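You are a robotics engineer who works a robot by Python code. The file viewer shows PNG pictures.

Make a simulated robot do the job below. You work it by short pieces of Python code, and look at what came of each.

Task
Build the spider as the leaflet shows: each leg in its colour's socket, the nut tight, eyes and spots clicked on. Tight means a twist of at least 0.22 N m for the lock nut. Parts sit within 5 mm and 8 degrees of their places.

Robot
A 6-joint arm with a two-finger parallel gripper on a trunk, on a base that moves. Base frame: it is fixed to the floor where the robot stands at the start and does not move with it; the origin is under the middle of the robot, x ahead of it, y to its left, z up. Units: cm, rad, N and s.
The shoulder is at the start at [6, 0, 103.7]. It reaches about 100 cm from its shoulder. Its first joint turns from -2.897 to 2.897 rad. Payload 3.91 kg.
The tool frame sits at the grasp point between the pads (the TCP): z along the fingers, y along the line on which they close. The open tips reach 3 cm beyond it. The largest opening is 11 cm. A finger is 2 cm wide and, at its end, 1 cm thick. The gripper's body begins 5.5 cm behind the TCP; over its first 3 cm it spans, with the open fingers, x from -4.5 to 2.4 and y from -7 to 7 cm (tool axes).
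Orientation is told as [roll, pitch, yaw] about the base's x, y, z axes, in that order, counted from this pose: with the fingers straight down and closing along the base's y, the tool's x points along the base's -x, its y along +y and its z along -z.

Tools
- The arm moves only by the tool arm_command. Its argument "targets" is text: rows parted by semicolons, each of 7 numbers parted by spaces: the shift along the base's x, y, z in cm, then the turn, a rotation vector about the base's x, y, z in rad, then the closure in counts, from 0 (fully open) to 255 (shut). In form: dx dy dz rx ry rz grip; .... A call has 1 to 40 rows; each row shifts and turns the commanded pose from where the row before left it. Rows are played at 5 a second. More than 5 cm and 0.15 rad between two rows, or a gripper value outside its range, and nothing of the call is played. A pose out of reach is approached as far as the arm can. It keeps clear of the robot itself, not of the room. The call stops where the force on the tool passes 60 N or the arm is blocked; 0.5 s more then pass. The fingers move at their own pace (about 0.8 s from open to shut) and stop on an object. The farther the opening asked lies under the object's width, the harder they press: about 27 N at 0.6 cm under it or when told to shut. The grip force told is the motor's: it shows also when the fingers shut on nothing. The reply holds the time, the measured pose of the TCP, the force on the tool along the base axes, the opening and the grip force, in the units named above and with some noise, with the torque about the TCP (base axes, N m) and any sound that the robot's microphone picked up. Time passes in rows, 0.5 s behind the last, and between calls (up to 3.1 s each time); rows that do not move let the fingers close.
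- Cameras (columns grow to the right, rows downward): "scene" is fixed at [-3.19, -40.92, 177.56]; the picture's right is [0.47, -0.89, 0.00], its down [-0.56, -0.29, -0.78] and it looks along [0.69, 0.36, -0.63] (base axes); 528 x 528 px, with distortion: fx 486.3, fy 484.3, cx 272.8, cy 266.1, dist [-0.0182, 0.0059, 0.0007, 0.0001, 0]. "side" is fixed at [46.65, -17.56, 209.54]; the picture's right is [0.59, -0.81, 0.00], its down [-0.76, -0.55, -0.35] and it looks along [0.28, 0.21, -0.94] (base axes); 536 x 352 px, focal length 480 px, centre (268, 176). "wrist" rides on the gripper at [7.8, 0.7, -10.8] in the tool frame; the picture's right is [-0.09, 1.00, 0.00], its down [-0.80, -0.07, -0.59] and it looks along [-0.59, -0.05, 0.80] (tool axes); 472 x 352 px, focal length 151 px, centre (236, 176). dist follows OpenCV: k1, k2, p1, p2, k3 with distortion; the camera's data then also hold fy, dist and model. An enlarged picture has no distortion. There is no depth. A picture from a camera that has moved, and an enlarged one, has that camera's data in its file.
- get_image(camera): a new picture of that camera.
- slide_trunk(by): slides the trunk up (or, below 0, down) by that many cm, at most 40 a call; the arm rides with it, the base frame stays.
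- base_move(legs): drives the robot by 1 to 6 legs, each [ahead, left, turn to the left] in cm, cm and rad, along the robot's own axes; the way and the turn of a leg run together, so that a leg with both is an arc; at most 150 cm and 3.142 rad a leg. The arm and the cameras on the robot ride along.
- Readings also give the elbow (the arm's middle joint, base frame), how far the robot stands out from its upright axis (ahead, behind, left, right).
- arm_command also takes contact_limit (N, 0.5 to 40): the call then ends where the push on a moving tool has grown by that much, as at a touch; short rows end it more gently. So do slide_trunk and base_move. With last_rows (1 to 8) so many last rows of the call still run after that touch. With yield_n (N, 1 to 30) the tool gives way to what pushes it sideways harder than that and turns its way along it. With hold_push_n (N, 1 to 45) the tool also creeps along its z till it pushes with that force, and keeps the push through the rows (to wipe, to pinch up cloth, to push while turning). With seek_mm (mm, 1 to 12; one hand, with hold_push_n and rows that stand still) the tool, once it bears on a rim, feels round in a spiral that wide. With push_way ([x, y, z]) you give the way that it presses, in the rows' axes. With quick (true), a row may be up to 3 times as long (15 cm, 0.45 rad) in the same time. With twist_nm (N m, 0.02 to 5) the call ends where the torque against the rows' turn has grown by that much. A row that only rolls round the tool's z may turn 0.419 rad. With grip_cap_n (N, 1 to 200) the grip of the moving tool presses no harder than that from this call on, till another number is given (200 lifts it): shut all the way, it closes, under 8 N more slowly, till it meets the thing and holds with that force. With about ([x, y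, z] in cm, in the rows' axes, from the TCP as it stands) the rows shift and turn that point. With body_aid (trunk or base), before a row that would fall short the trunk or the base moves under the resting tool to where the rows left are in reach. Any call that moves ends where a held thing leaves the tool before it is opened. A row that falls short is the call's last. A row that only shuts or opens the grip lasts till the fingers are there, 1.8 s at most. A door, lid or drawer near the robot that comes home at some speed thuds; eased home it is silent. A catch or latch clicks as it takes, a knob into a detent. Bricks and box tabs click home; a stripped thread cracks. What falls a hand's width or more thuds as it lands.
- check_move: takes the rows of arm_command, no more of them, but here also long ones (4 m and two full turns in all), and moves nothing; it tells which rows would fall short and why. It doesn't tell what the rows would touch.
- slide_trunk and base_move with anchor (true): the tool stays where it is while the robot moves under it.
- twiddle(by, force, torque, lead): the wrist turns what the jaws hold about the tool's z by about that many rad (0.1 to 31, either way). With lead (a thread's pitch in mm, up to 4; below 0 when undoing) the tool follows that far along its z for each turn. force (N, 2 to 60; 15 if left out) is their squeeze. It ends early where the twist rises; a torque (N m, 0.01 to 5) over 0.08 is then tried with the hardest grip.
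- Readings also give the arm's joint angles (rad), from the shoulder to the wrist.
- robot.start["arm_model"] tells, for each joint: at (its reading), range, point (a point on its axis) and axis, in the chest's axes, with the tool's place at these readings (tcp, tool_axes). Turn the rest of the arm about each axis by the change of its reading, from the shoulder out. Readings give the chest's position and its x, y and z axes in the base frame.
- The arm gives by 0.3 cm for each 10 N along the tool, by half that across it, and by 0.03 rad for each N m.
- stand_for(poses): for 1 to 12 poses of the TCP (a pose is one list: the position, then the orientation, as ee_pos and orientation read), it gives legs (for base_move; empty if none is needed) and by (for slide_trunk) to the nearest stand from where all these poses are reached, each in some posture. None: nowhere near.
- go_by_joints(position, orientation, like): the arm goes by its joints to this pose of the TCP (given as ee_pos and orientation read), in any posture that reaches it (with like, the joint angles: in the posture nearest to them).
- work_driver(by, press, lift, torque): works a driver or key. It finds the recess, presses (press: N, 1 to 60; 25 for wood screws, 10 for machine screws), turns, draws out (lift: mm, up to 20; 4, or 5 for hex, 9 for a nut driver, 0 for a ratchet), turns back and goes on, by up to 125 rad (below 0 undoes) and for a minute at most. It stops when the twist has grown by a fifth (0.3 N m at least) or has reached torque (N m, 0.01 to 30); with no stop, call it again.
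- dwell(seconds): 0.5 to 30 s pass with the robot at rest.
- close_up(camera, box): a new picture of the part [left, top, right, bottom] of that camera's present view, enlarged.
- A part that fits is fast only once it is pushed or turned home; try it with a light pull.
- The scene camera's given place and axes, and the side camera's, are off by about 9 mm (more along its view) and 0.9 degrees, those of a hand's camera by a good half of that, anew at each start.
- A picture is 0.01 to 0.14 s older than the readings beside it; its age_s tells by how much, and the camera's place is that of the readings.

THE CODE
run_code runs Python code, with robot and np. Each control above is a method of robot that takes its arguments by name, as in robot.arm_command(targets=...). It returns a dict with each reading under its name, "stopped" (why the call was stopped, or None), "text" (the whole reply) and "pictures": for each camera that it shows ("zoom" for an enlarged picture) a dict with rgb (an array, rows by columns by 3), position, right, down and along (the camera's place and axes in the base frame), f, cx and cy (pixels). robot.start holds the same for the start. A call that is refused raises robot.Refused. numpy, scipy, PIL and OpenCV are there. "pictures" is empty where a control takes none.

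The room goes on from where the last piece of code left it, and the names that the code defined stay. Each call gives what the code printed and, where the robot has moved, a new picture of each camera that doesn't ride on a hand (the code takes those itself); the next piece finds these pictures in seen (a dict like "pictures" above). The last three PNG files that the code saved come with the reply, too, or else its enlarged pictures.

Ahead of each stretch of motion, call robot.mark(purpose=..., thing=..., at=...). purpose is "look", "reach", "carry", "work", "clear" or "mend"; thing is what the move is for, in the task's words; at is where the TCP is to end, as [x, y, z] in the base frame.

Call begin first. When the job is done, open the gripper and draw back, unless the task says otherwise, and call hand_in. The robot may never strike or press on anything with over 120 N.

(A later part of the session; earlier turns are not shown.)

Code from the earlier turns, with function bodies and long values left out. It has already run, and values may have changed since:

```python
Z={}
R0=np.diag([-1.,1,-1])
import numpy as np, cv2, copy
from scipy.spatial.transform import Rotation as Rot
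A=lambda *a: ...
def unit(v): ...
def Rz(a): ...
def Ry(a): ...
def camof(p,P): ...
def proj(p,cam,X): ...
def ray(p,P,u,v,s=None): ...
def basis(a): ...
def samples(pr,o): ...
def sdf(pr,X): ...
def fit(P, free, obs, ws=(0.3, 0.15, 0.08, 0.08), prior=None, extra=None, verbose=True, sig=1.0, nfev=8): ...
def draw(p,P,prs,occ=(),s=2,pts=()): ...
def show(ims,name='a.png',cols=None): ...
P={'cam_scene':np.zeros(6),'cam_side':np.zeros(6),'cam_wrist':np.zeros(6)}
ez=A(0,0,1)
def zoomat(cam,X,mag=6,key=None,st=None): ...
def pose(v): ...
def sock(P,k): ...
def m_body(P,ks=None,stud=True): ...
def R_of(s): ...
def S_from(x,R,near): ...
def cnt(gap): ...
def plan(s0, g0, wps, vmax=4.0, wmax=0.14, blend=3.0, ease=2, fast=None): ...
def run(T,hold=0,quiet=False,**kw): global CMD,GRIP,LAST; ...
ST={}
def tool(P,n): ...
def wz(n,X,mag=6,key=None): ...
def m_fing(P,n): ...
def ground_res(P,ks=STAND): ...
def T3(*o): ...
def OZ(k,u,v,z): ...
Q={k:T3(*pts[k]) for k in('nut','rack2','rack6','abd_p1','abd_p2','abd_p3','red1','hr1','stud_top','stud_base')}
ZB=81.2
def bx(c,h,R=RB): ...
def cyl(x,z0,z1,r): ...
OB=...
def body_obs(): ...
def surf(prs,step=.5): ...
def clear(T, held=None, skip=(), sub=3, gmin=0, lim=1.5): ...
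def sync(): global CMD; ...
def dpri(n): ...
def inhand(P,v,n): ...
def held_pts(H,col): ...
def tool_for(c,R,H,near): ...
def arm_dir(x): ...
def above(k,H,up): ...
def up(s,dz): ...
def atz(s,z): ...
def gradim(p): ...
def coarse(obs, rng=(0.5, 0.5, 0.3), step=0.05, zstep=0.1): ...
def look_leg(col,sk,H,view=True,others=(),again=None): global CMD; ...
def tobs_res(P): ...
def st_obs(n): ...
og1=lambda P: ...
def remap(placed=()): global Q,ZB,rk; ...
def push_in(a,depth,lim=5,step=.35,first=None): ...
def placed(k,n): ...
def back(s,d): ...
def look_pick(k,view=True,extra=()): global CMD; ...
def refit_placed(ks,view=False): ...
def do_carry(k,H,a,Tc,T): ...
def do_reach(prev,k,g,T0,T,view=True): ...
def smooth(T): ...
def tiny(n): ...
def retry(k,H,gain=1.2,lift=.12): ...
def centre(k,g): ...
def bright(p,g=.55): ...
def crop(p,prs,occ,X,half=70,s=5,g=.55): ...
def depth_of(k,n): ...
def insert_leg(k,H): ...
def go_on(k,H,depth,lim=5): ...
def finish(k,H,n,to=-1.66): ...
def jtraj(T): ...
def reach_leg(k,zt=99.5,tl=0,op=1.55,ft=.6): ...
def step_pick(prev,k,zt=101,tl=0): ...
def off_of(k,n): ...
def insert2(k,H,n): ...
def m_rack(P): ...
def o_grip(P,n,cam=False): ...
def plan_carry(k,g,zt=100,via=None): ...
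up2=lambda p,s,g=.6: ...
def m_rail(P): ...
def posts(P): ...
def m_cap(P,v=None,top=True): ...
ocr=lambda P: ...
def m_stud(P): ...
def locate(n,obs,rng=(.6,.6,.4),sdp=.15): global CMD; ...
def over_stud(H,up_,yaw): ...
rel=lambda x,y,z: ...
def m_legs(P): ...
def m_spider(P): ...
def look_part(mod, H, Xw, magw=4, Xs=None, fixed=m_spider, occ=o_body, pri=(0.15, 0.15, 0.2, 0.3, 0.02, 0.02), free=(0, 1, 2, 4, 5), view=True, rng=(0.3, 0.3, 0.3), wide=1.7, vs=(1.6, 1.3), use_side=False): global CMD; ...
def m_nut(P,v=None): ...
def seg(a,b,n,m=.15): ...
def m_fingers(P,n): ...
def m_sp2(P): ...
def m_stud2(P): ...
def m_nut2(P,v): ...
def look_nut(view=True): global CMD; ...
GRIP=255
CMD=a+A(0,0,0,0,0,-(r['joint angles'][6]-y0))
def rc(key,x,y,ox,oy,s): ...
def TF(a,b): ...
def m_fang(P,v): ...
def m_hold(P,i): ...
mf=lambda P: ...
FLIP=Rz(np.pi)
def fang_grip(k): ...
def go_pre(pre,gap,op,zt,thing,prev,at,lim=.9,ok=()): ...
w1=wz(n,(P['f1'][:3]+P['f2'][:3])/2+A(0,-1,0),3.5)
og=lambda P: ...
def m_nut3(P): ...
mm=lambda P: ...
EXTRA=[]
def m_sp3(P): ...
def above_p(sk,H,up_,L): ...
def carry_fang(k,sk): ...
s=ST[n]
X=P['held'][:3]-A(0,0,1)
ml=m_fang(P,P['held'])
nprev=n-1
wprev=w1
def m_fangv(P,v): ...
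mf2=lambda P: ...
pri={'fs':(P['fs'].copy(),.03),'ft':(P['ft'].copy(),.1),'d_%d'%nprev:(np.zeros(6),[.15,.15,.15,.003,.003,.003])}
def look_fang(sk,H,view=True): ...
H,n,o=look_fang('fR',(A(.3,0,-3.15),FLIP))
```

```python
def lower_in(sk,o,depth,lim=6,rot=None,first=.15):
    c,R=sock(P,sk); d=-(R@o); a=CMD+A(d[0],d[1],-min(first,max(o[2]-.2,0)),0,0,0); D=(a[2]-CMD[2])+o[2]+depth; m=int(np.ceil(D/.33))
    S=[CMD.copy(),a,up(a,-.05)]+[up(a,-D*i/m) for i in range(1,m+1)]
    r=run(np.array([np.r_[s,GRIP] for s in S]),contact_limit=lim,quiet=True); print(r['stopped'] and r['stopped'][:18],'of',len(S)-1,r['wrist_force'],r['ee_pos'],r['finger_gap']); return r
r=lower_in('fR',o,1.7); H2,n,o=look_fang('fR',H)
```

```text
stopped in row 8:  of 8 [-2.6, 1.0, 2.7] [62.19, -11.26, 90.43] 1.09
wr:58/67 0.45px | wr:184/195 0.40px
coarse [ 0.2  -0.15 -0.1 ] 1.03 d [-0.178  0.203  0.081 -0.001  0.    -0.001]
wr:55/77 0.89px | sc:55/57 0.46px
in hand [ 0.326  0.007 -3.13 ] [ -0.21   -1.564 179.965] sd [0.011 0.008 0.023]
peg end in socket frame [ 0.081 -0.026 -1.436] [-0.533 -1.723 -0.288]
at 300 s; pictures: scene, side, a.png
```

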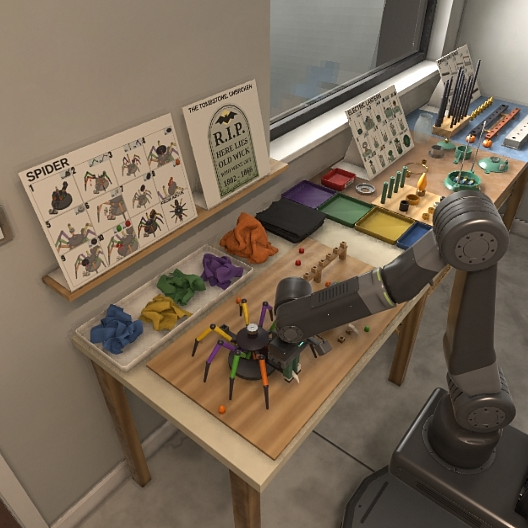

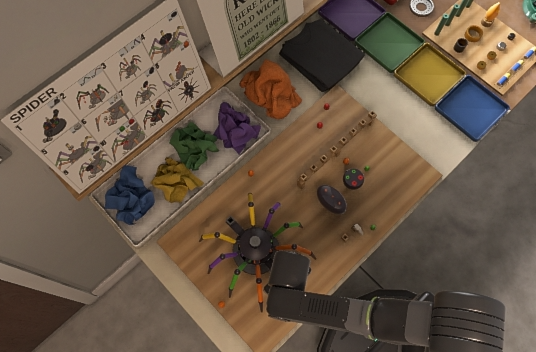

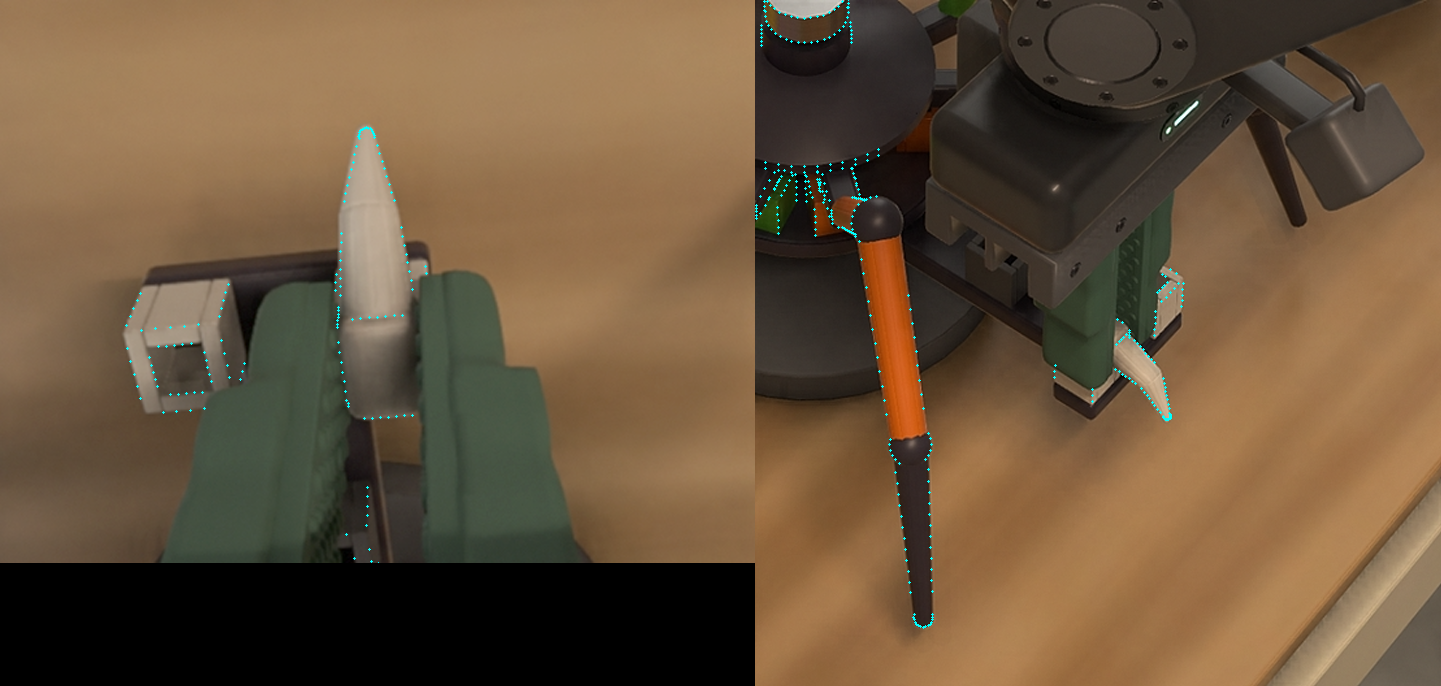

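```python
P['F1']=P['held'].copy(); EXTRA.append(lambda P:m_fangv(P,P['F1'])); OB['F1']=m_fang(P,P['F1'])
g=fang_grip('f2'); pre=up(g,.8)
go_pre(pre,2.8,1.9,97.5,'fang','fang',g,ok=('F1','fang2','body'))
n=sync(); w1=wz(n,P['f2'][:3]+A(-1,-1,0),3.5); og=lambda P:o_grip(P,n); mf3=lambda P:m_fangv(P,P['f2'])+m_hold(P,'1')+m_hold(P,'2')
locate(n,[(w1,mf3,og)]); print(CMD-pre)
def refit_fang(k,sk):
    c,R=sock(P,sk); ps=[zoomat(cam,c,6) for cam in('scene','side')]
    fit(P,[k],[(p,lambda P:m_fang(P,P[k]),lambda P:m_spider(P)+o_grip(P,len(ST)-1,True)) for p in ps],ws=(.15,.08),prior={k:(P[k].copy(),[.1,.1,.2,.03,.05,.03])})
    x,Rh=pose(P[k]); print(k,R.T@(x-c),np.degrees(Rot.from_matrix(R.T@Rh).as_euler('xyz'))); OB[k]=m_fang(P,P[k]); return ps
ps=refit_fang('F1','fR')
assert np.abs(CMD[:3]-pre[:3]).max()<.6
H=carry_fang('f2','fL'); H,n,o=look_fang('fL',H)
```

```text
rows 14 near: {('hand', 'body'): (0.62, np.float64(0.3)), ('hand', 'F1'): (0.36, np.float64(0.3)), ('hand', 'fang2'): (0.83, np.float64(14.0))}
open 1.89
None [86.87, -17.75, 86.59] [0.4, -0.4, -0.6]
wr:174/185 0.61px
coarse [0.15 0.   0.1 ] 1.04 d [-0.1    0.031 -0.124  0.     0.001  0.004]
[-0.043 -0.265 -0.074 -0.008 -0.004  0.008]
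sc:89/100 0.30px | si:91/100 0.19px
F1 [0.05  0.041 0.191] [-0.734  1.198 -0.473]
None [-0.4, 0.0, -0.5]
gap 1.1 [-0.1, 0.6, 0.1]
rows 13 near: {('hand', 'fang2'): (1.02, np.float64(0.3)), ('held', 'board'): (0.34, np.float64(0.3)), ('held', 'fang2'): (0.02, np.float64(0.7)), ('held', 'body'): (0.69, np.float64(13.0))}
wr:142/176 0.54px | wr:292/326 0.48px
coarse [ 0.05 -0.15 -0.1 ] 1.01 d [ 0.039  0.271  0.047 -0.002  0.006 -0.004]
wr:63/77 1.01px | sc:57/65 0.49px
in hand [ 0.212  0.017 -3.191] [  -0.129   -1.256 -179.959] sd [0.011 0.008 0.023]
peg end in socket frame [-0.047  0.166  0.658] [-0.352 -1.646 -0.24 ]
at 308 s; pictures: scene, side, a.png
```

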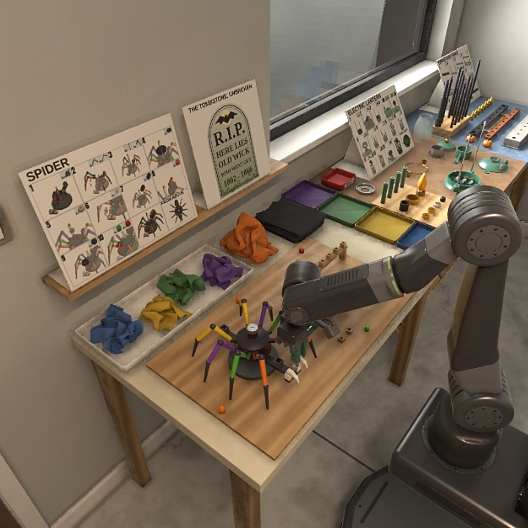

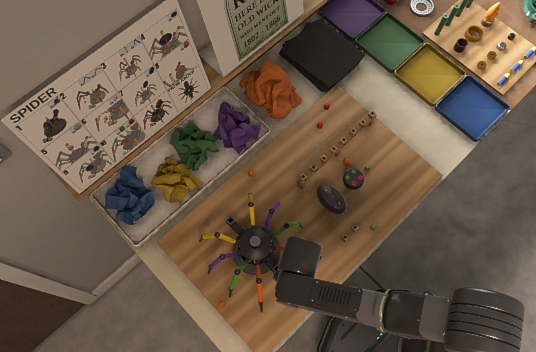

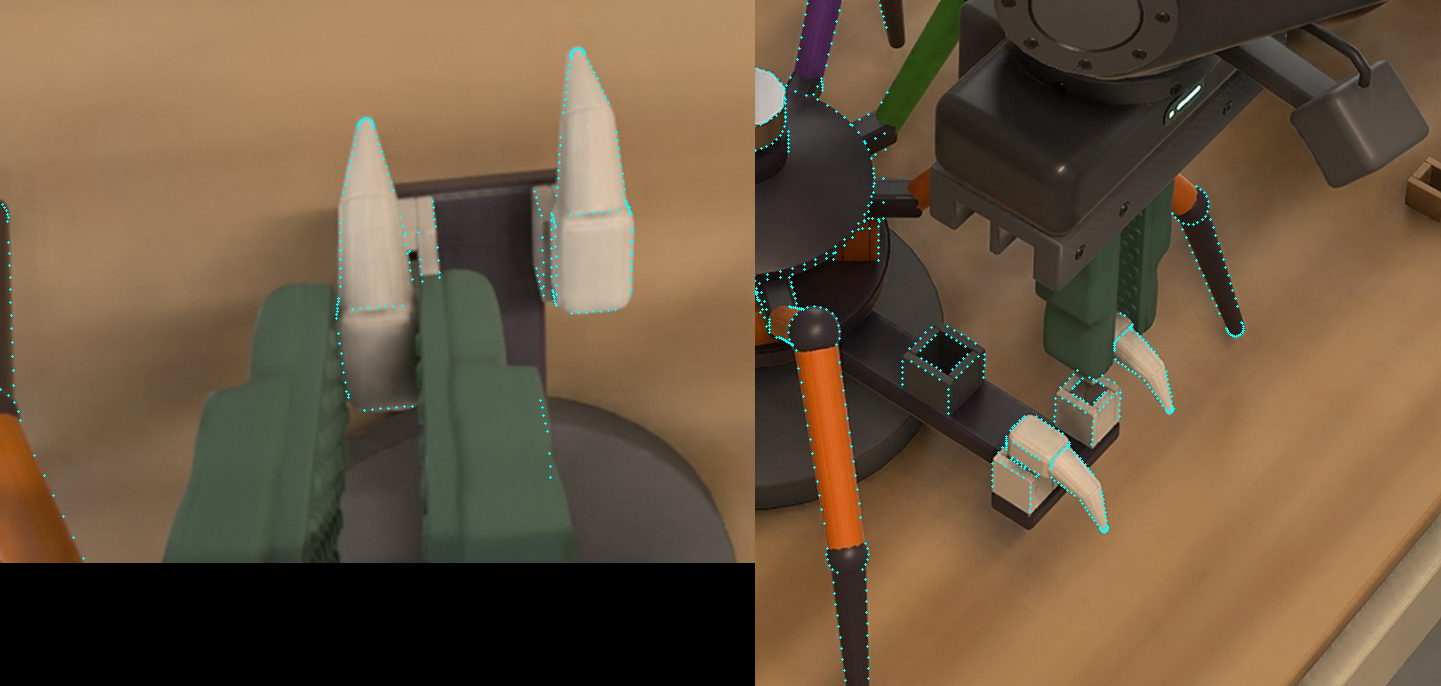

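```python
r=lower_in('fL',o,1.62,first=.3); H2,n,o=look_fang('fL',H,view=False); tiny(n)
Q['abdc']=Q['abd_p2']-A(0,0,2.5); Q['headc']=Q['head']-A(0,0,2.3)
show([crop(Z['abd_sc'],[],[],Q['abdc'],110,3.5,.6),crop(Z['abd_sd'],[],[],Q['abdc'],110,3.5,.6),crop(Z['head_sc'],[],[],Q['headc'],80,4.8,.6)[60:],crop(Z['head_sd'],[],[],Q['headc'],80,4.8,.6)[60:]],'b.png',2)
for k in('abd_p1','abd_p2','abd_p3','hr1','hr2','hg1','hg2'): print(k,Q[k])
```

```text
stopped in row 5:  of 8 [0.1, -0.3, 0.5] [65.21, -11.48, 92.01] 1.1
wr:109/141 0.81px | wr:271/291 0.41px
coarse [ 0.1  -0.25  0.  ] 1.03 d [-0.02   0.228  0.01  -0.001  0.006 -0.002]
wr:73/84 0.95px | sc:58/65 0.56px
in hand [ 0.216  0.017 -3.179] [  -0.461   -1.592 -179.877] sd [0.01  0.008 0.023]
peg end in socket frame [-0.01  -0.124  0.031] [-0.658 -1.928 -0.135]
abd_p1 [89.24  -5.16  88.279]
abd_p2 [88.762 -7.609 88.307]
abd_p3 [ 88.323 -10.066  88.299]
hr1 [ 96.061 -10.2    86.65 ]
hr2 [ 98.521 -10.657  86.672]
hg1 [96.49  -7.779 86.715]
hg2 [98.915 -8.24  86.718]
at 310 s; pictures: scene, side, a.png, b.png
```

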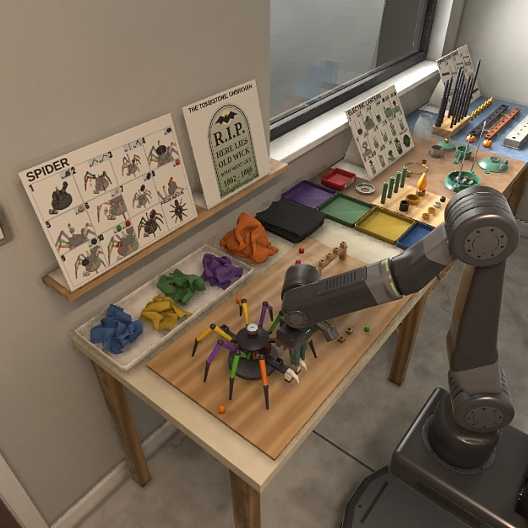

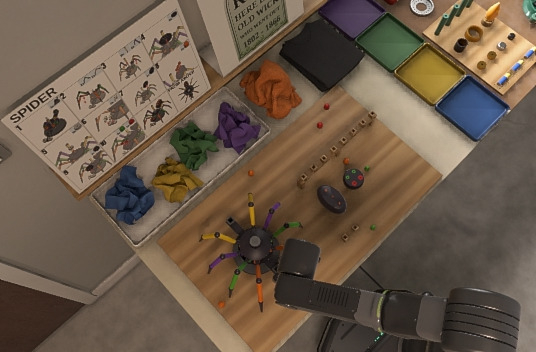

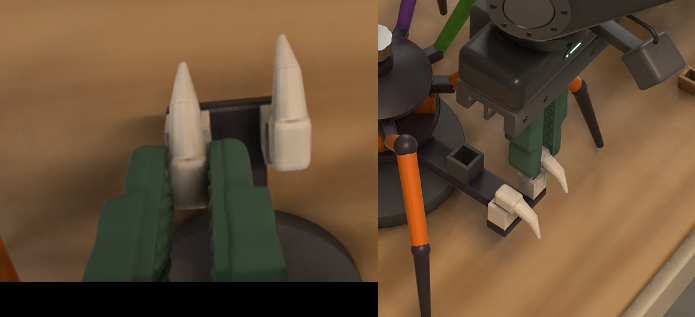

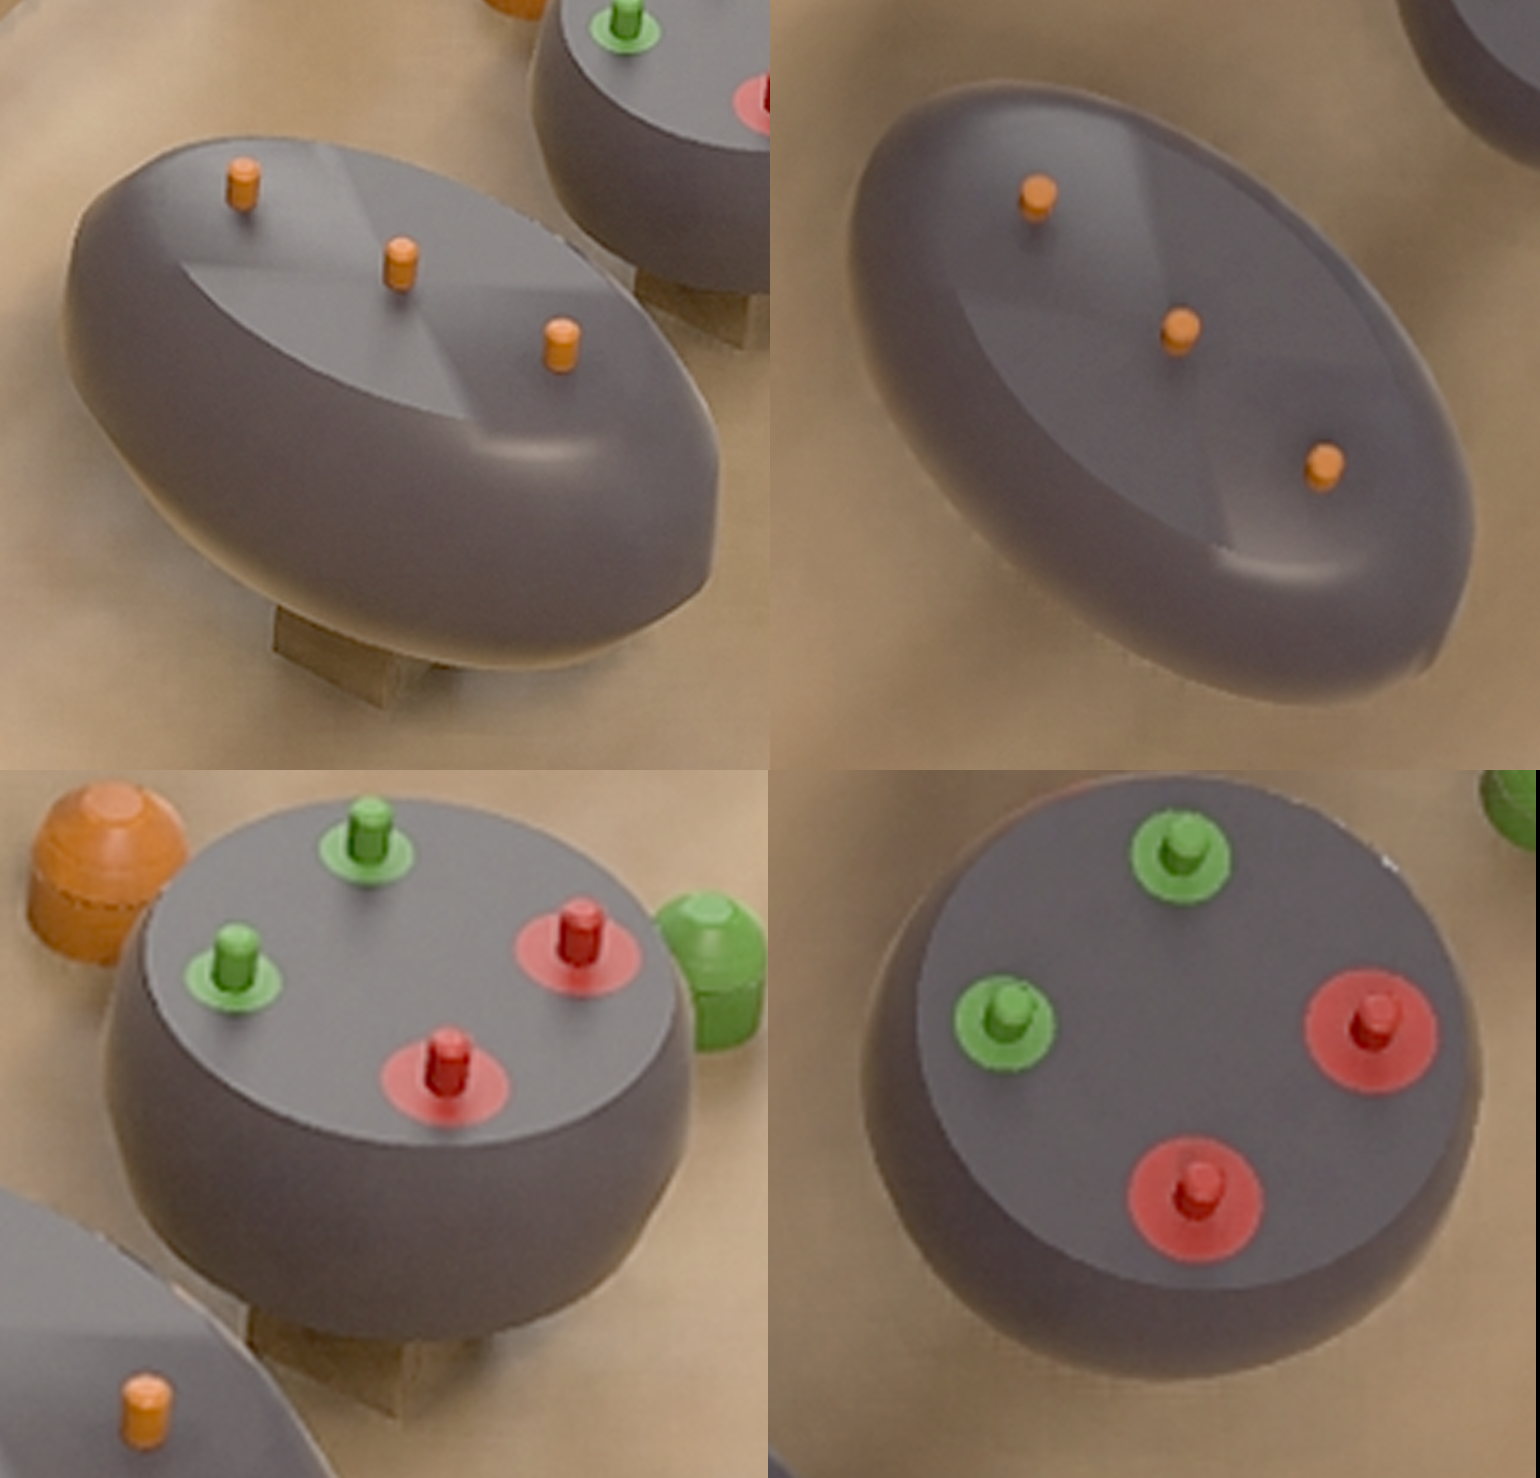

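```python
def lower_again(sk,o,depth,lim=6,gain=.9):
    c,R=sock(P,sk); d=-(R@o)*gain; a=CMD+A(d[0],d[1],.1,0,0,0); D=.1+o[2]+depth; m=int(np.ceil(D/.3))
    S=[CMD.copy(),a]+[up(a,-D*i/m) for i in range(1,m+1)]
    r=run(np.array([np.r_[s,GRIP] for s in S]),contact_limit=lim,quiet=True); print(r['stopped'] and r['stopped'][:18],'of',len(S)-1,r['wrist_force'],r['ee_pos'],r['finger_gap']); return r
r=lower_again('fL',o,1.6); H2,n,o=look_fang('fL',H,view=False); tiny(n)
```

```text
stopped in row 7:  of 7 [1.1, -2.1, 0.9] [65.23, -11.59, 90.48] 1.1
wr:105/135 0.89px | wr:220/253 0.48px
coarse [ 0.05 -0.1  -0.2 ] 1.06 d [-0.008  0.13   0.065 -0.001  0.003 -0.003]
wr:71/84 0.79px | sc:58/63 0.49px
in hand [ 0.219  0.013 -3.179] [  -0.329   -1.584 -179.991] sd [0.011 0.008 0.023]
peg end in socket frame [ 0.053 -0.06  -1.475] [-0.43  -1.932 -0.227]
at 312 s; pictures: scene, side, a.png
```

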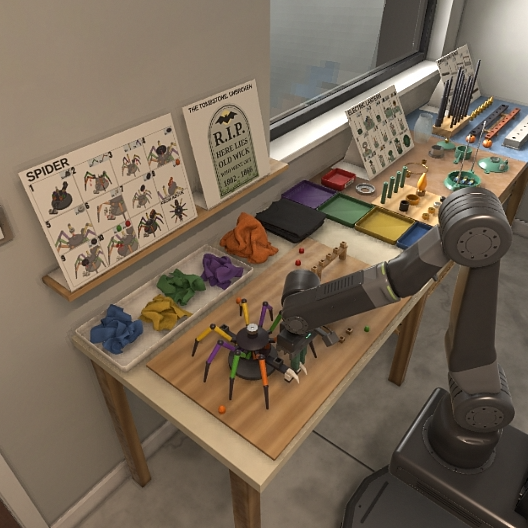

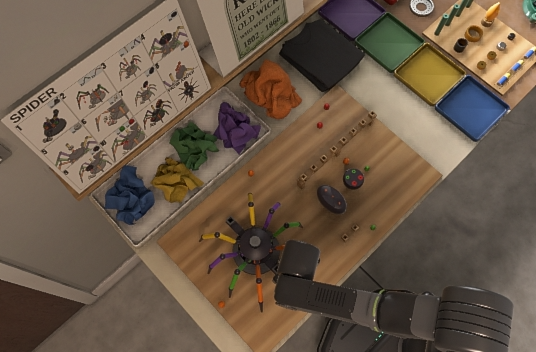

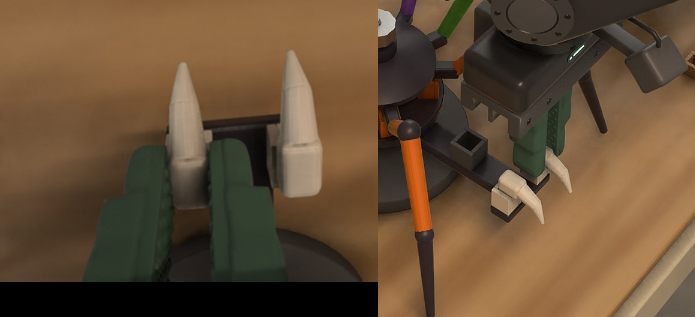

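```python
P['F2']=P['held'].copy(); EXTRA.append(lambda P:m_fangv(P,P['F2'])); OB['F2']=m_fang(P,P['F2'])
_samples0,_sdf0=samples,sdf
def samples(pr,o):
    if pr[0]!='ell': return _samples0(pr,o)
    c,R,ax,top,n=pr[1:6]
    if n==0: return np.zeros((0,3)),np.zeros((0,3))
    ol=((o-c)@R)/ax; D=np.linalg.norm(ol); a=ol/D; e,g=basis(a); t=np.linspace(0,2*np.pi,n,endpoint=False)[:,None]
    X=(a/D+np.sqrt(1-1/D**2)*(e*np.cos(t)+g*np.sin(t)))*ax; T=unit((-e*np.sin(t)+g*np.cos(t))*ax)
    X=np.where(X[:,2:]>top,X*0,X)   # cut-off samples sink inside and are hidden
    return c+X@R.T,T@R.T
def sdf(pr,X):
    if pr[0]!='ell': return _sdf0(pr,X)
    c,R,ax,top=pr[1:5]; q=(X-c)@R; k0=np.linalg.norm(q/ax,axis=-1); k1=np.linalg.norm(q/ax**2,axis=-1)+1e-9
    return np.maximum(np.where(k0<.5,-1,k0*(k0-1)/k1),q[...,2]-top)
def visible(prs,X,o):
    d=unit(o-X); t=np.full(len(X),.05); vis=np.ones(len(X),bool); act=np.arange(len(X)); D=np.minimum(np.linalg.norm(o-X,axis=1)-1,40)
    prs=[p for p in prs if p[0] in('sph','cone','box','tube','ell')]
    if not prs: return vis
    for it in range(70):
        if len(act)==0: break
        Q_=X[act]+d[act]*t[act,None]; s=np.min([sdf(p,Q_) for p in prs],0)
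        vis[act[s<-.025]]=False; t[act]+=np.maximum(s,.05); act=act[(s>=-.025)&(t[act]<D[act])]
    return vis
# frames: origin at the middle of the flat top, x to the spider's front
yb=np.radians(-100.5)
P['A']=np.r_[Q['abd_p2']-A(0,0,.6),yb,0,0]; P['as']=A(4.7,2.7,2.8,2.2,0,2.5,.2,.6)  # semi axes, centre below top, centre x, pin step, pin r, pin h
def pin(c,R,x,y,r,h): b=c+R@A(x,y,0); return [('cone',b,b+R[:,2]*(h-.05),r,r,4),('circ',b+R[:,2]*(h-.04),R[:,2],r-.01,10),('circ',b,R[:,2],r,10)]
def m_abd(P,v):
    c,R=pose(v); s=P['as']; return [('ell',c+R@A(s[4],0,-s[3]),R,s[:3],s[3],70)]+[p for i in(-1,0,1) for p in pin(c,R,i*s[5],0,s[6],s[7])]
P['Hd']=np.r_[Q['head']-A(0,0,.6),yb,0,0]; P['hds']=A(2.8,2.8,2.7,1.2,2.5,1.22,1.25,-1.22,1.23,.2,.6,.6,.45) # axes, centre below top, top r, red x,y, green x,y, pin r,h, disc radii
def m_head(P,v):
    c,R=pose(v); s=P['hds']; o=[('ell',c+R@A(0,0,-s[3]),R,s[:3],s[3],70),('circ',c,R[:,2],s[4],50)]
    for sg in(1,-1):
        for x,y,r in((s[5],s[6],s[11]),(s[7],s[8],s[12])): o+=pin(c,R,x,sg*y,s[9],s[10])+[('circ',c+R@A(x,sg*y,.01),R[:,2],r,16)]
    return o
P['hA']=np.r_[Q['abd_p2'][:2],yb]; P['hH']=np.r_[Q['head'][:2],yb]; P['hw']=A(.93)
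def m_hold2(P,k):
    v=P[k]; R=Rz(v[2]); w=P['hw'][0]; V=[A(*v[:2],ZB)+R@A(i*w,j*w,0) for i,j in((1,1),(-1,1),(-1,-1),(1,-1))]
    return [('line',V[i],V[(i+1)%4],8) for i in range(4)]+[('line',q,q+ez*1.05,5) for q in V]+[bx([*v[:2],ZB+.5],[w-.02,w-.02,.55],R)]
Z['w_g1']=ST[1]['w1'] if 'w1' in ST[1] else None
obA=[(Z[k],lambda P:m_abd(P,P['A']),None) for k in('abd_sc','abd_sd')]; obH=[(Z[k],lambda P:m_head(P,P['Hd']),lambda P:m_abd(P,P['A'])) for k in('head_sc','head_sd')]
fit(P,['A','as'],obA,ws=(.35,.2,.1,.06),prior={'as':(P['as'].copy(),[.3,.3,.3,.3,.2,.05,.05,.1]),'A':(P['A'].copy(),[.1,.1,.1,.03,.03,.03])}); print(P['A'],P['as'])
fit(P,['Hd','hds'],obH,ws=(.3,.2,.1,.06),prior={'hds':(P['hds'].copy(),.2),'Hd':(P['Hd'].copy(),[.1,.1,.1,.03,.03,.03])}); print(P['Hd'],P['hds'])
def PB(key,X,half,s,x,y):
    p=Z[key]; u,v=proj(p,camof(p,P),X); o,d=ray(p,P,x+max(0,int((u-half)*s)),y+max(0,int((v-half)*s)),s); return o+d*(ZB-o[2])/d[2]
for nm,key,X,half,s,pp,ref in[('abd','abd_sc',Q['abdc'],110,3.5,[(273,650),(384,709)],'A'),('head','head_sc',Q['headc'],80,4.8,[(246,1341-770+60),(400,1419-770+60)],'Hd')]:
    print(nm,[Rz(yb).T@(PB(key,X,half,s,*q)-P[ref][:3]) for q in pp])
show([crop(Z['abd_sc'],m_abd(P,P['A'])+m_hold2(P,'hA'),[],Q['abdc'],110,3.2,.6),crop(Z['head_sc'],m_head(P,P['Hd'])+m_hold2(P,'hH'),m_abd(P,P['A']),Q['headc'],80,4.4,.6)],'a.png')
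```

```text
sc:121/130 0.32px | si:139/143 0.26px
[88.78  -7.62  87.754 -1.758 -0.002 -0.019] [4.829 2.834 3.24  2.096 0.02  2.495 0.205 0.543]
sc:245/253 0.17px | si:277/283 0.19px
[97.605 -9.268 86.04  -1.756 -0.    -0.   ] [ 2.935  2.961  2.758  1.29   2.641  1.191  1.247 -1.303  1.246  0.211  0.592  0.629  0.47 ]
abd [array([-0.835, -0.962, -6.599]), array([ 0.957, -0.961, -6.599])]
head [array([-0.851, -0.94 , -4.884]), array([ 1.005, -0.95 , -4.884])]
at 312 s; pictures: a.png
```

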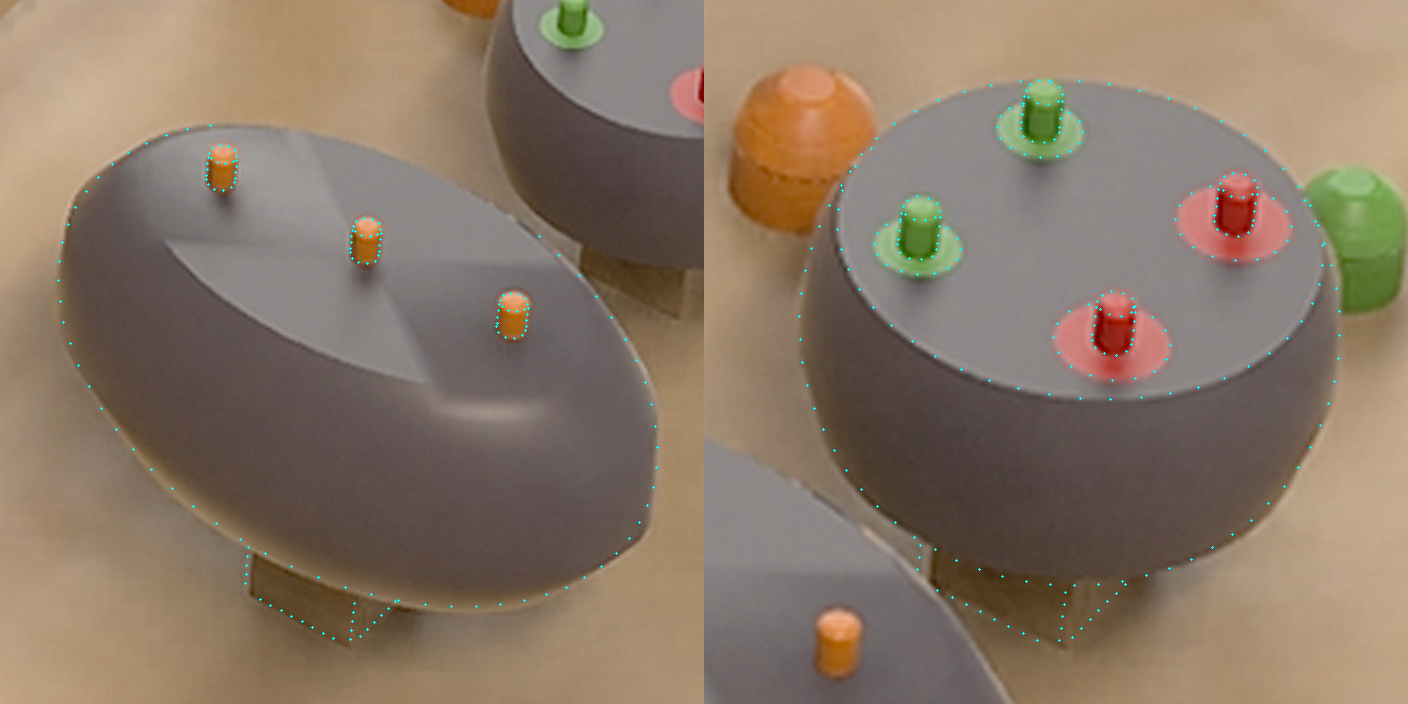

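```python
OB['abd']=[p for p in m_abd(P,P['A']) if p[0] in('ell','cone')]; OB['head']=[p for p in m_head(P,P['Hd']) if p[0] in('ell','cone')]
gA=np.r_[P['A'][:3]+A(0,0,-2.1-1.0+3),0,0,P['A'][3]+np.pi]; pre=up(gA,.6)
go_pre(pre,7.3,1.85,98.5,'abdomen','fang',gA,ok=('F1','F2','abd','body'))
n=sync(); w1=wz(n,P['A'][:3]+A(0,-.5,-1),2.6); w2=wz(n,P['A'][:3]+A(1,-4,-3),1.4); og=lambda P:o_grip(P,n)
mfix=lambda P:m_abd(P,P['A'])+m_head(P,P['Hd'])+m_hold(P,'1')+m_hold(P,'2')
locate(n,[(w1,mfix,og),(w2,mfix,og)]); print(CMD-pre)
ps=refit_fang('F2','fL')
fit(P,['A','as','d_%d'%n],obA+[(w1,mfix,og),(w2,mfix,og)],ws=(.1,.06),prior={'as':(P['as'].copy(),.05),'A':(P['A'].copy(),[.05,.05,.05,.02,.02,.02]),'d_%d'%n:(np.zeros(6),[.15,.15,.15,.003,.003,.003])}); print(P['A'],P['as'])
c,R=tool(P,n); CMD=S_from(c,R,CMD[5]); print(CMD-pre)
show([draw(bright(w1),P,mfix(P)+m_fing(P,n),og(P),1.6),draw(ps[0],P,m_fang(P,P['F2'])+m_fang(P,P['F1']),m_spider(P),1.1)],'a.png')
```

```text
rows 14 near: {('hand', 'body'): (0.63, np.float64(0.3)), ('hand', 'F1'): (0.68, np.float64(0.7)), ('hand', 'F2'): (0.33, np.float64(0.3)), ('hand', 'o1'): (1.18, np.float64(5.3)), ('hand', 'abd'): (0.76, np.float64(12.0))}
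open 1.9
None [88.73, -7.69, 88.23] [-0.5, 0.1, -0.4]
wr:213/245 0.45px | wr:411/447 0.44px
coarse [ 0.2  0.1 -0.1] 1.05 d [-0.113 -0.071  0.039  0.002  0.004 -0.002]
[-0.103 -0.107  0.175 -0.004 -0.006 -0.002]
sc:85/100 0.45px | si:101/102 0.19px
F2 [ 0.062 -0.011  0.211] [-1.853  1.056  0.03 ]
sc:125/130 0.28px | si:141/143 0.28px | wr:220/245 0.42px | wr:413/447 0.42px
[88.778 -7.621 87.772 -1.756  0.    -0.012] [4.821 2.819 3.269 2.115 0.015 2.493 0.21  0.529]
[-0.099 -0.098  0.165 -0.005 -0.005 -0.002]
at 316 s; pictures: scene, side, a.png
```

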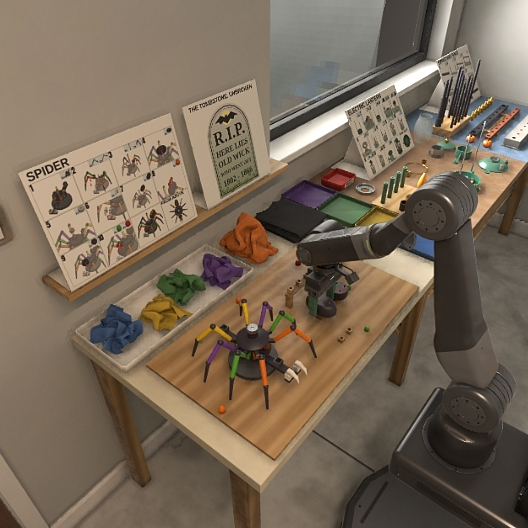

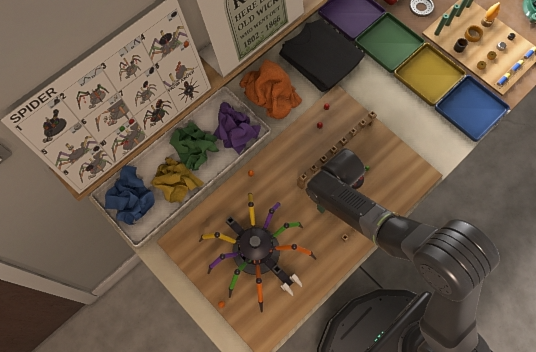

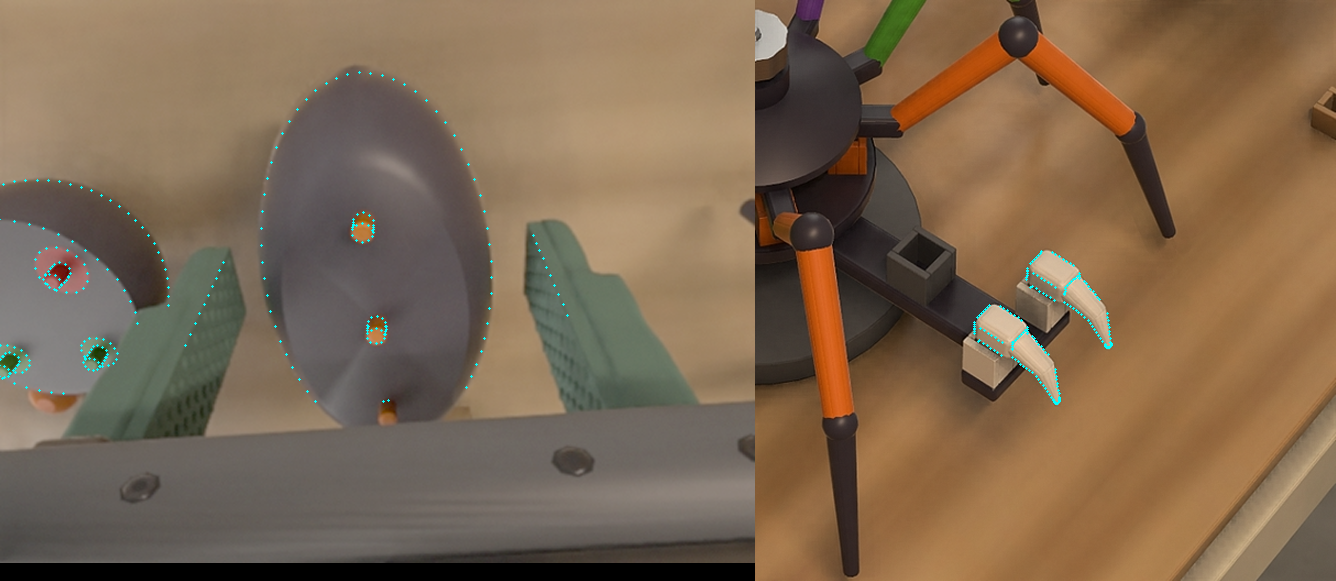

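```python
def grip_part(g,gap1,lo,hi):
    r=run(np.array([np.r_[CMD,GRIP],np.r_[up(g,.25),cnt(gap1+.2)],np.r_[g,cnt(gap1)]]),contact_limit=5,quiet=True); print(r['stopped'],r['wrist_force']); assert not r['stopped']
    r=run(np.array([np.r_[CMD,GRIP],np.r_[g,255]]),hold=1,quiet=True); print('gap',r['finger_gap'],r['grasp_force'],r['wrist_force']); assert lo<r['finger_gap']<hi
gA=np.r_[P['A'][:3]+A(0,0,-2.1-1.0+3),0,0,P['A'][3]+np.pi]
grip_part(gA,6.6,5.1,5.9)
LA=P['A'][2]-ZB
c,R=pose(P['A']); Rl=R_of(gA)@R0; HA=(Rl.T@(c-gA[:3]),Rl.T@R); a=above_p('abd',(HA[0],FLIP),.6,LA); print(HA[0],a)
def ellpts(pr):
    c,R,ax,top=pr[1:5]; u=unit(np.random.RandomState(0).randn(500,3))*ax; u[:,2]=np.minimum(u[:,2],top); return c+u@R.T
hp=np.r_[ellpts(m_abd(P,np.zeros(6))[0]),surf([bx([0,0,-LA+.8],[.6,.6,.8],np.eye(3))])]; hp=(hp@HA[1].T+HA[0])@R0
OB['abd']=[bx([*P['A'][:2],ZB+.55],[.93,.93,.55])]
T=plan(gA,255,[(up(gA,2),255,1),(atz(gA,103.5),255,6),(atz(a,103.5),255,4),(a,255)]); b=clear(smooth(T),hp,gmin=5.6,lim=2)
assert all(v[0]>.8 for kk,v in b.items() if kk[1] not in('board','body','abd')),b
robot.mark(purpose='carry',thing='abdomen',at=list(up(a,-2.1)[:3]))
r=run(T); assert not r['stopped']
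def look_big(mod,L,sk,H,view=True,mag=2.6):
    H2,n=look_part(mod,H,A(-.5,0,-1),mag,Xs=A(0,0,-3),fixed=m_sp3,free=range(6),pri=(.1,.1,.15,.02,.02,.02),view=view,rng=(.2,.2,.2),wide=1.3)
    c,R=sock(P,sk); x,Rh=pose(P['held']); o=R.T@(x-Rh[:,2]*L-c); print('peg end in socket frame',o,np.degrees(Rot.from_matrix(R.T@Rh).as_euler('xyz'))); return H2,n,o
H,n,o=look_big(m_abd,LA,'abd',HA)
```

```text
None [-0.1, -0.6, -0.2]
gap 5.63 26.9 [-0.2, 1.1, 1.3]
[0.  0.  0.1] [67.904 10.767 94.309  0.     0.     1.384]
rows 17 near: {('held', 'board'): (0.27, np.float64(0.3)), ('held', 'abd'): (-0.55, np.float64(0.7)), ('hand', 'y2'): (1.2, np.float64(17.0)), ('hand', 'y1'): (1.28, np.float64(17.0)), ('held', 'y2'): (1.91, np.float64(14.3)), ('held', 'cap'): (1.03, np.float64(17.0)), ('held', 'body'): (0.71, np.float64(17.0)), ('held', 'y1'): (1.99, np.float64(17.0))}
{'stopped': None, 'clock': 322.1, 'ee_pos': [68.02, 10.75, 94.02], 'orientation': [-0.002, -0.003, 1.383], 'wrist_force': [0.7, -0.4, -0.3], 'wrist_torque': [0.0, 0.02, -0.02], 'finger_gap': 5.63, 'grasp_force': 27.0, 'joint angles': [-0.358, 0.792, 0.0, 0.984, -0.003, 1.358, 0.361]}
["joints allow a turn about the tool's z of: [2.618, -3.316]"]
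rows 15 meas-aim [ 0.116 -0.017 -0.289 -0.002 -0.003 -0.001]
wr:162/179 0.65px | wr:492/541 0.44px
coarse [-0.1 -0.2 -0.1] 1.14 d [ 0.061  0.146  0.02   0.001 -0.002 -0.003]
wr:95/99 0.41px | sc:74/83 0.35px
in hand [-0.014 -0.106  0.234] [  -2.41    -0.128 -179.693] sd [0.008 0.009 0.016]
peg end in socket frame [-0.164  0.003  0.575] [-2.212  0.182  0.163]
at 322 s; pictures: scene, side, a.png
```

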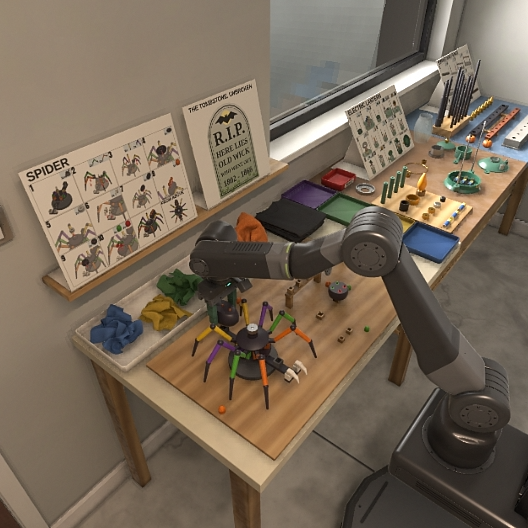

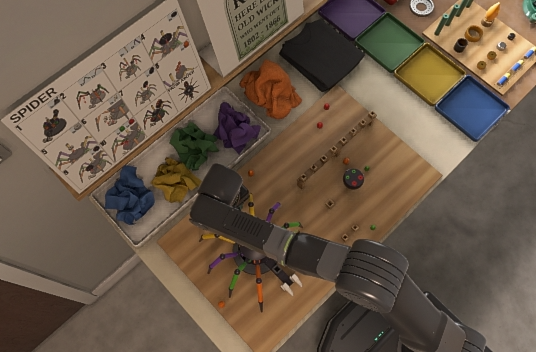

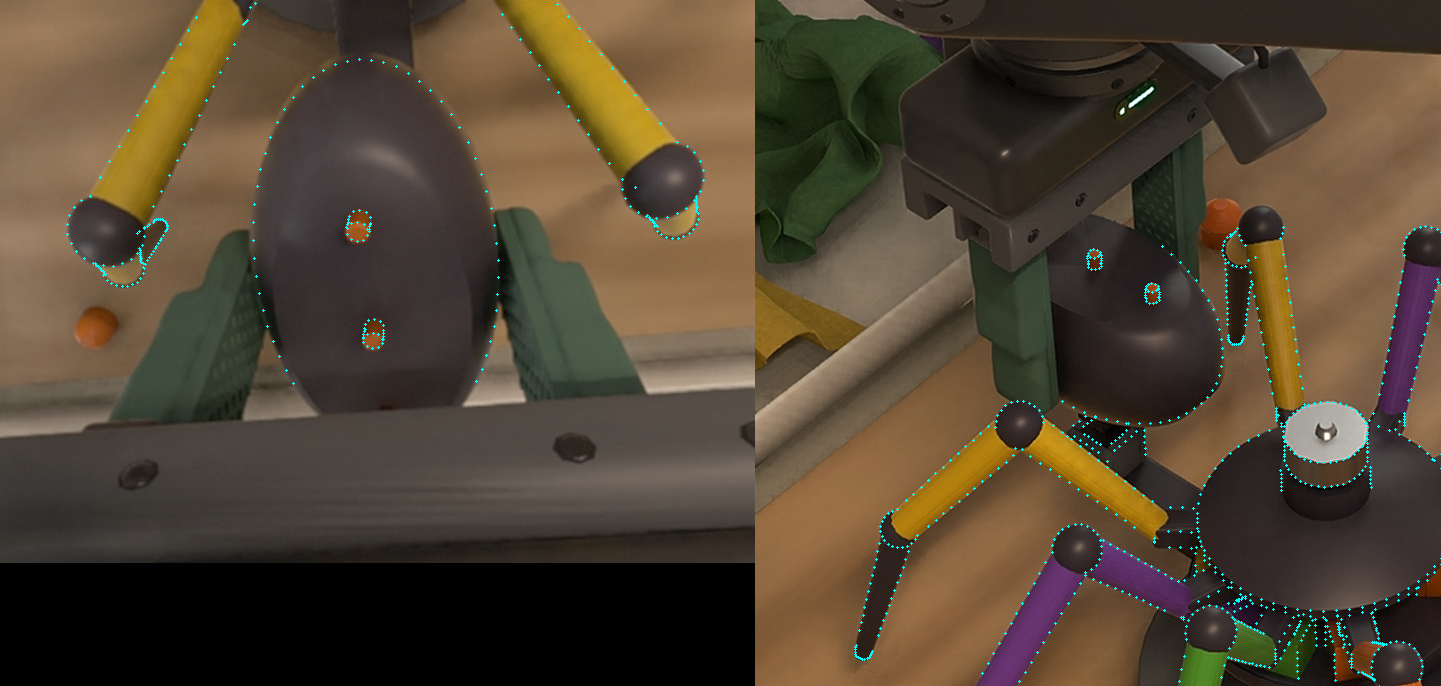

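```python
hs_=zoomat('scene',A(*P['A'][:2],82),6); hd_=zoomat('side',A(*P['A'][:2],82),6)
P['hA2']=A(*P['A'][:2],ZB+1.07,yb,.92,.63)
mh=lambda P:[('tube',P['hA2'][:3],Rz(P['hA2'][3]),P['hA2'][4],P['hA2'][5],1.05)]
fit(P,['hA2'],[(p,mh,None) for p in(hs_,hd_)],ws=(.15,.08)); c,R=pose(P['A']); print(P['hA2'],'holder in abdomen frame',R.T@(A(*P['hA2'][:2],ZB+.5)-c))
def m_peg(P,v,L,hw=.58): c,R=pose(v); return [('box',c-R[:,2]*(L-.9),R,A(hw,hw,.9),.04,8)]
s=ST[n]; X=sock(P,'abd')[0]+A(0,0,.5)
show([crop(s['s1'],[],[],X,42,8,.4),crop(s['s1'],m_peg(P,P['held'],LA)+m_body(P,['abd'],False),m_abd(P,P['held']),X,42,8,.4)],'a.png')
```

```text
sc:54/55 0.15px | si:54/55 0.15px
[88.794 -7.621 82.218 -1.763  0.921  0.631] holder in abdomen frame [-0.001  0.087 -6.116]
at 322 s; pictures: a.png
```

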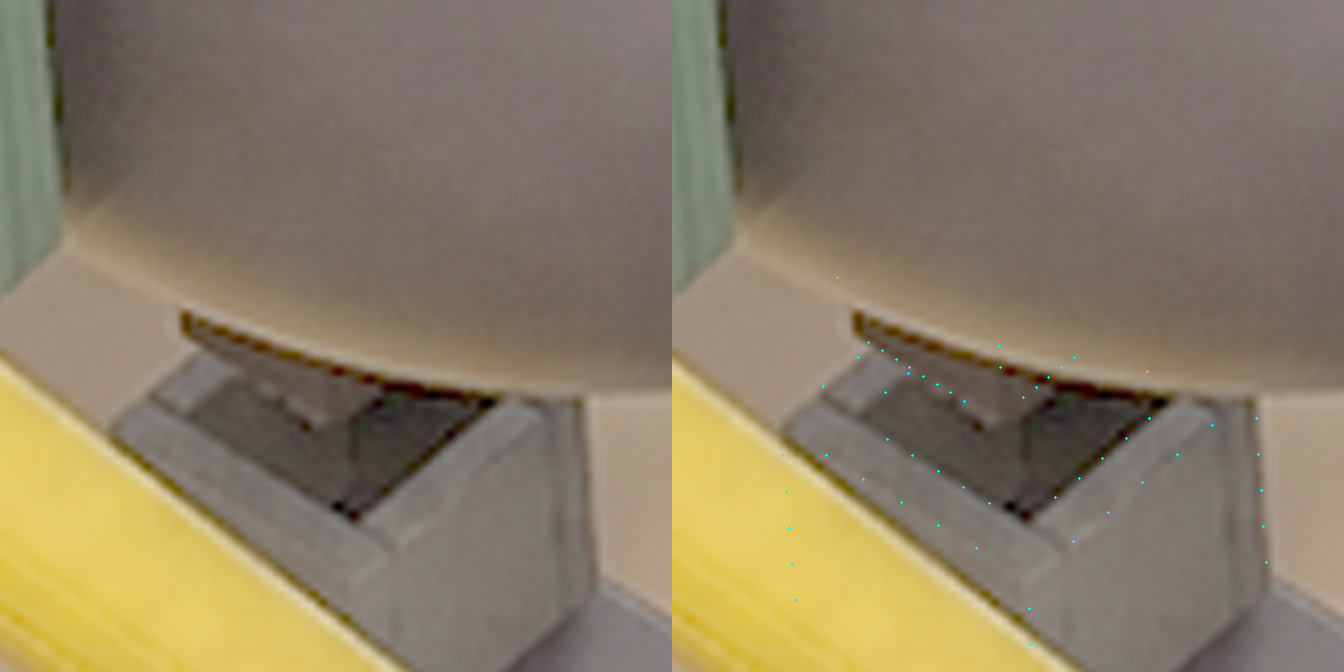

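```python
a=above_p('abd',H,.2,LA); print(a-CMD)
r=run(np.array([np.r_[s,255] for s in(CMD.copy(),up(a,.2),a)]),contact_limit=4,quiet=True); print(r['stopped'],r['wrist_force'])
H,n,o=look_big(m_abd,LA,'abd',H,view=False)
s=ST[n]; im1=crop(s['s1'],m_peg(P,P['held'],LA)+m_body(P,['abd'],False),m_abd(P,P['held']),X,36,8,.4)
if np.abs(o[:2]).max()<.16:
    r=lower_in('abd',o,1.65,lim=6); H2,n,o=look_big(m_abd,LA,'abd',H,view=False)
show([im1,cv2.resize(ST[n]['s1']['rgb'],None,fx=1.1,fy=1.1)],'a.png')
```

```text
[-0.272 -0.096 -0.374 -0.039  0.003 -0.003]
None [-0.2, 0.2, -0.8]
wr:171/187 0.54px | wr:494/541 0.47px
coarse [-0.15 -0.1  -0.1 ] 1.13 d [ 0.119  0.044  0.033  0.002 -0.002 -0.004]
wr:92/99 0.46px | sc:77/84 0.30px
in hand [-0.009 -0.104  0.231] [  -2.298   -0.021 -179.613] sd [0.008 0.009 0.016]
peg end in socket frame [0.032 0.075 0.144] [ 0.014 -0.051  0.186]
None of 8 [-0.4, 0.5, 2.9] [67.63, 10.69, 91.99] 5.63
wr:167/190 0.54px | wr:466/506 0.49px
coarse [-0.1  -0.15  0.  ] 1.1 d [ 0.075  0.126  0.06  -0.001 -0.004 -0.002]
wr:97/99 0.45px | sc:75/80 0.26px
in hand [ 0.001 -0.104  0.232] [  -2.332   -0.272 -179.555] sd [0.008 0.009 0.016]
peg end in socket frame [ 0.027 -0.028 -1.442] [-0.066 -0.256  0.301]
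at 325 s; pictures: scene, side, a.png
```

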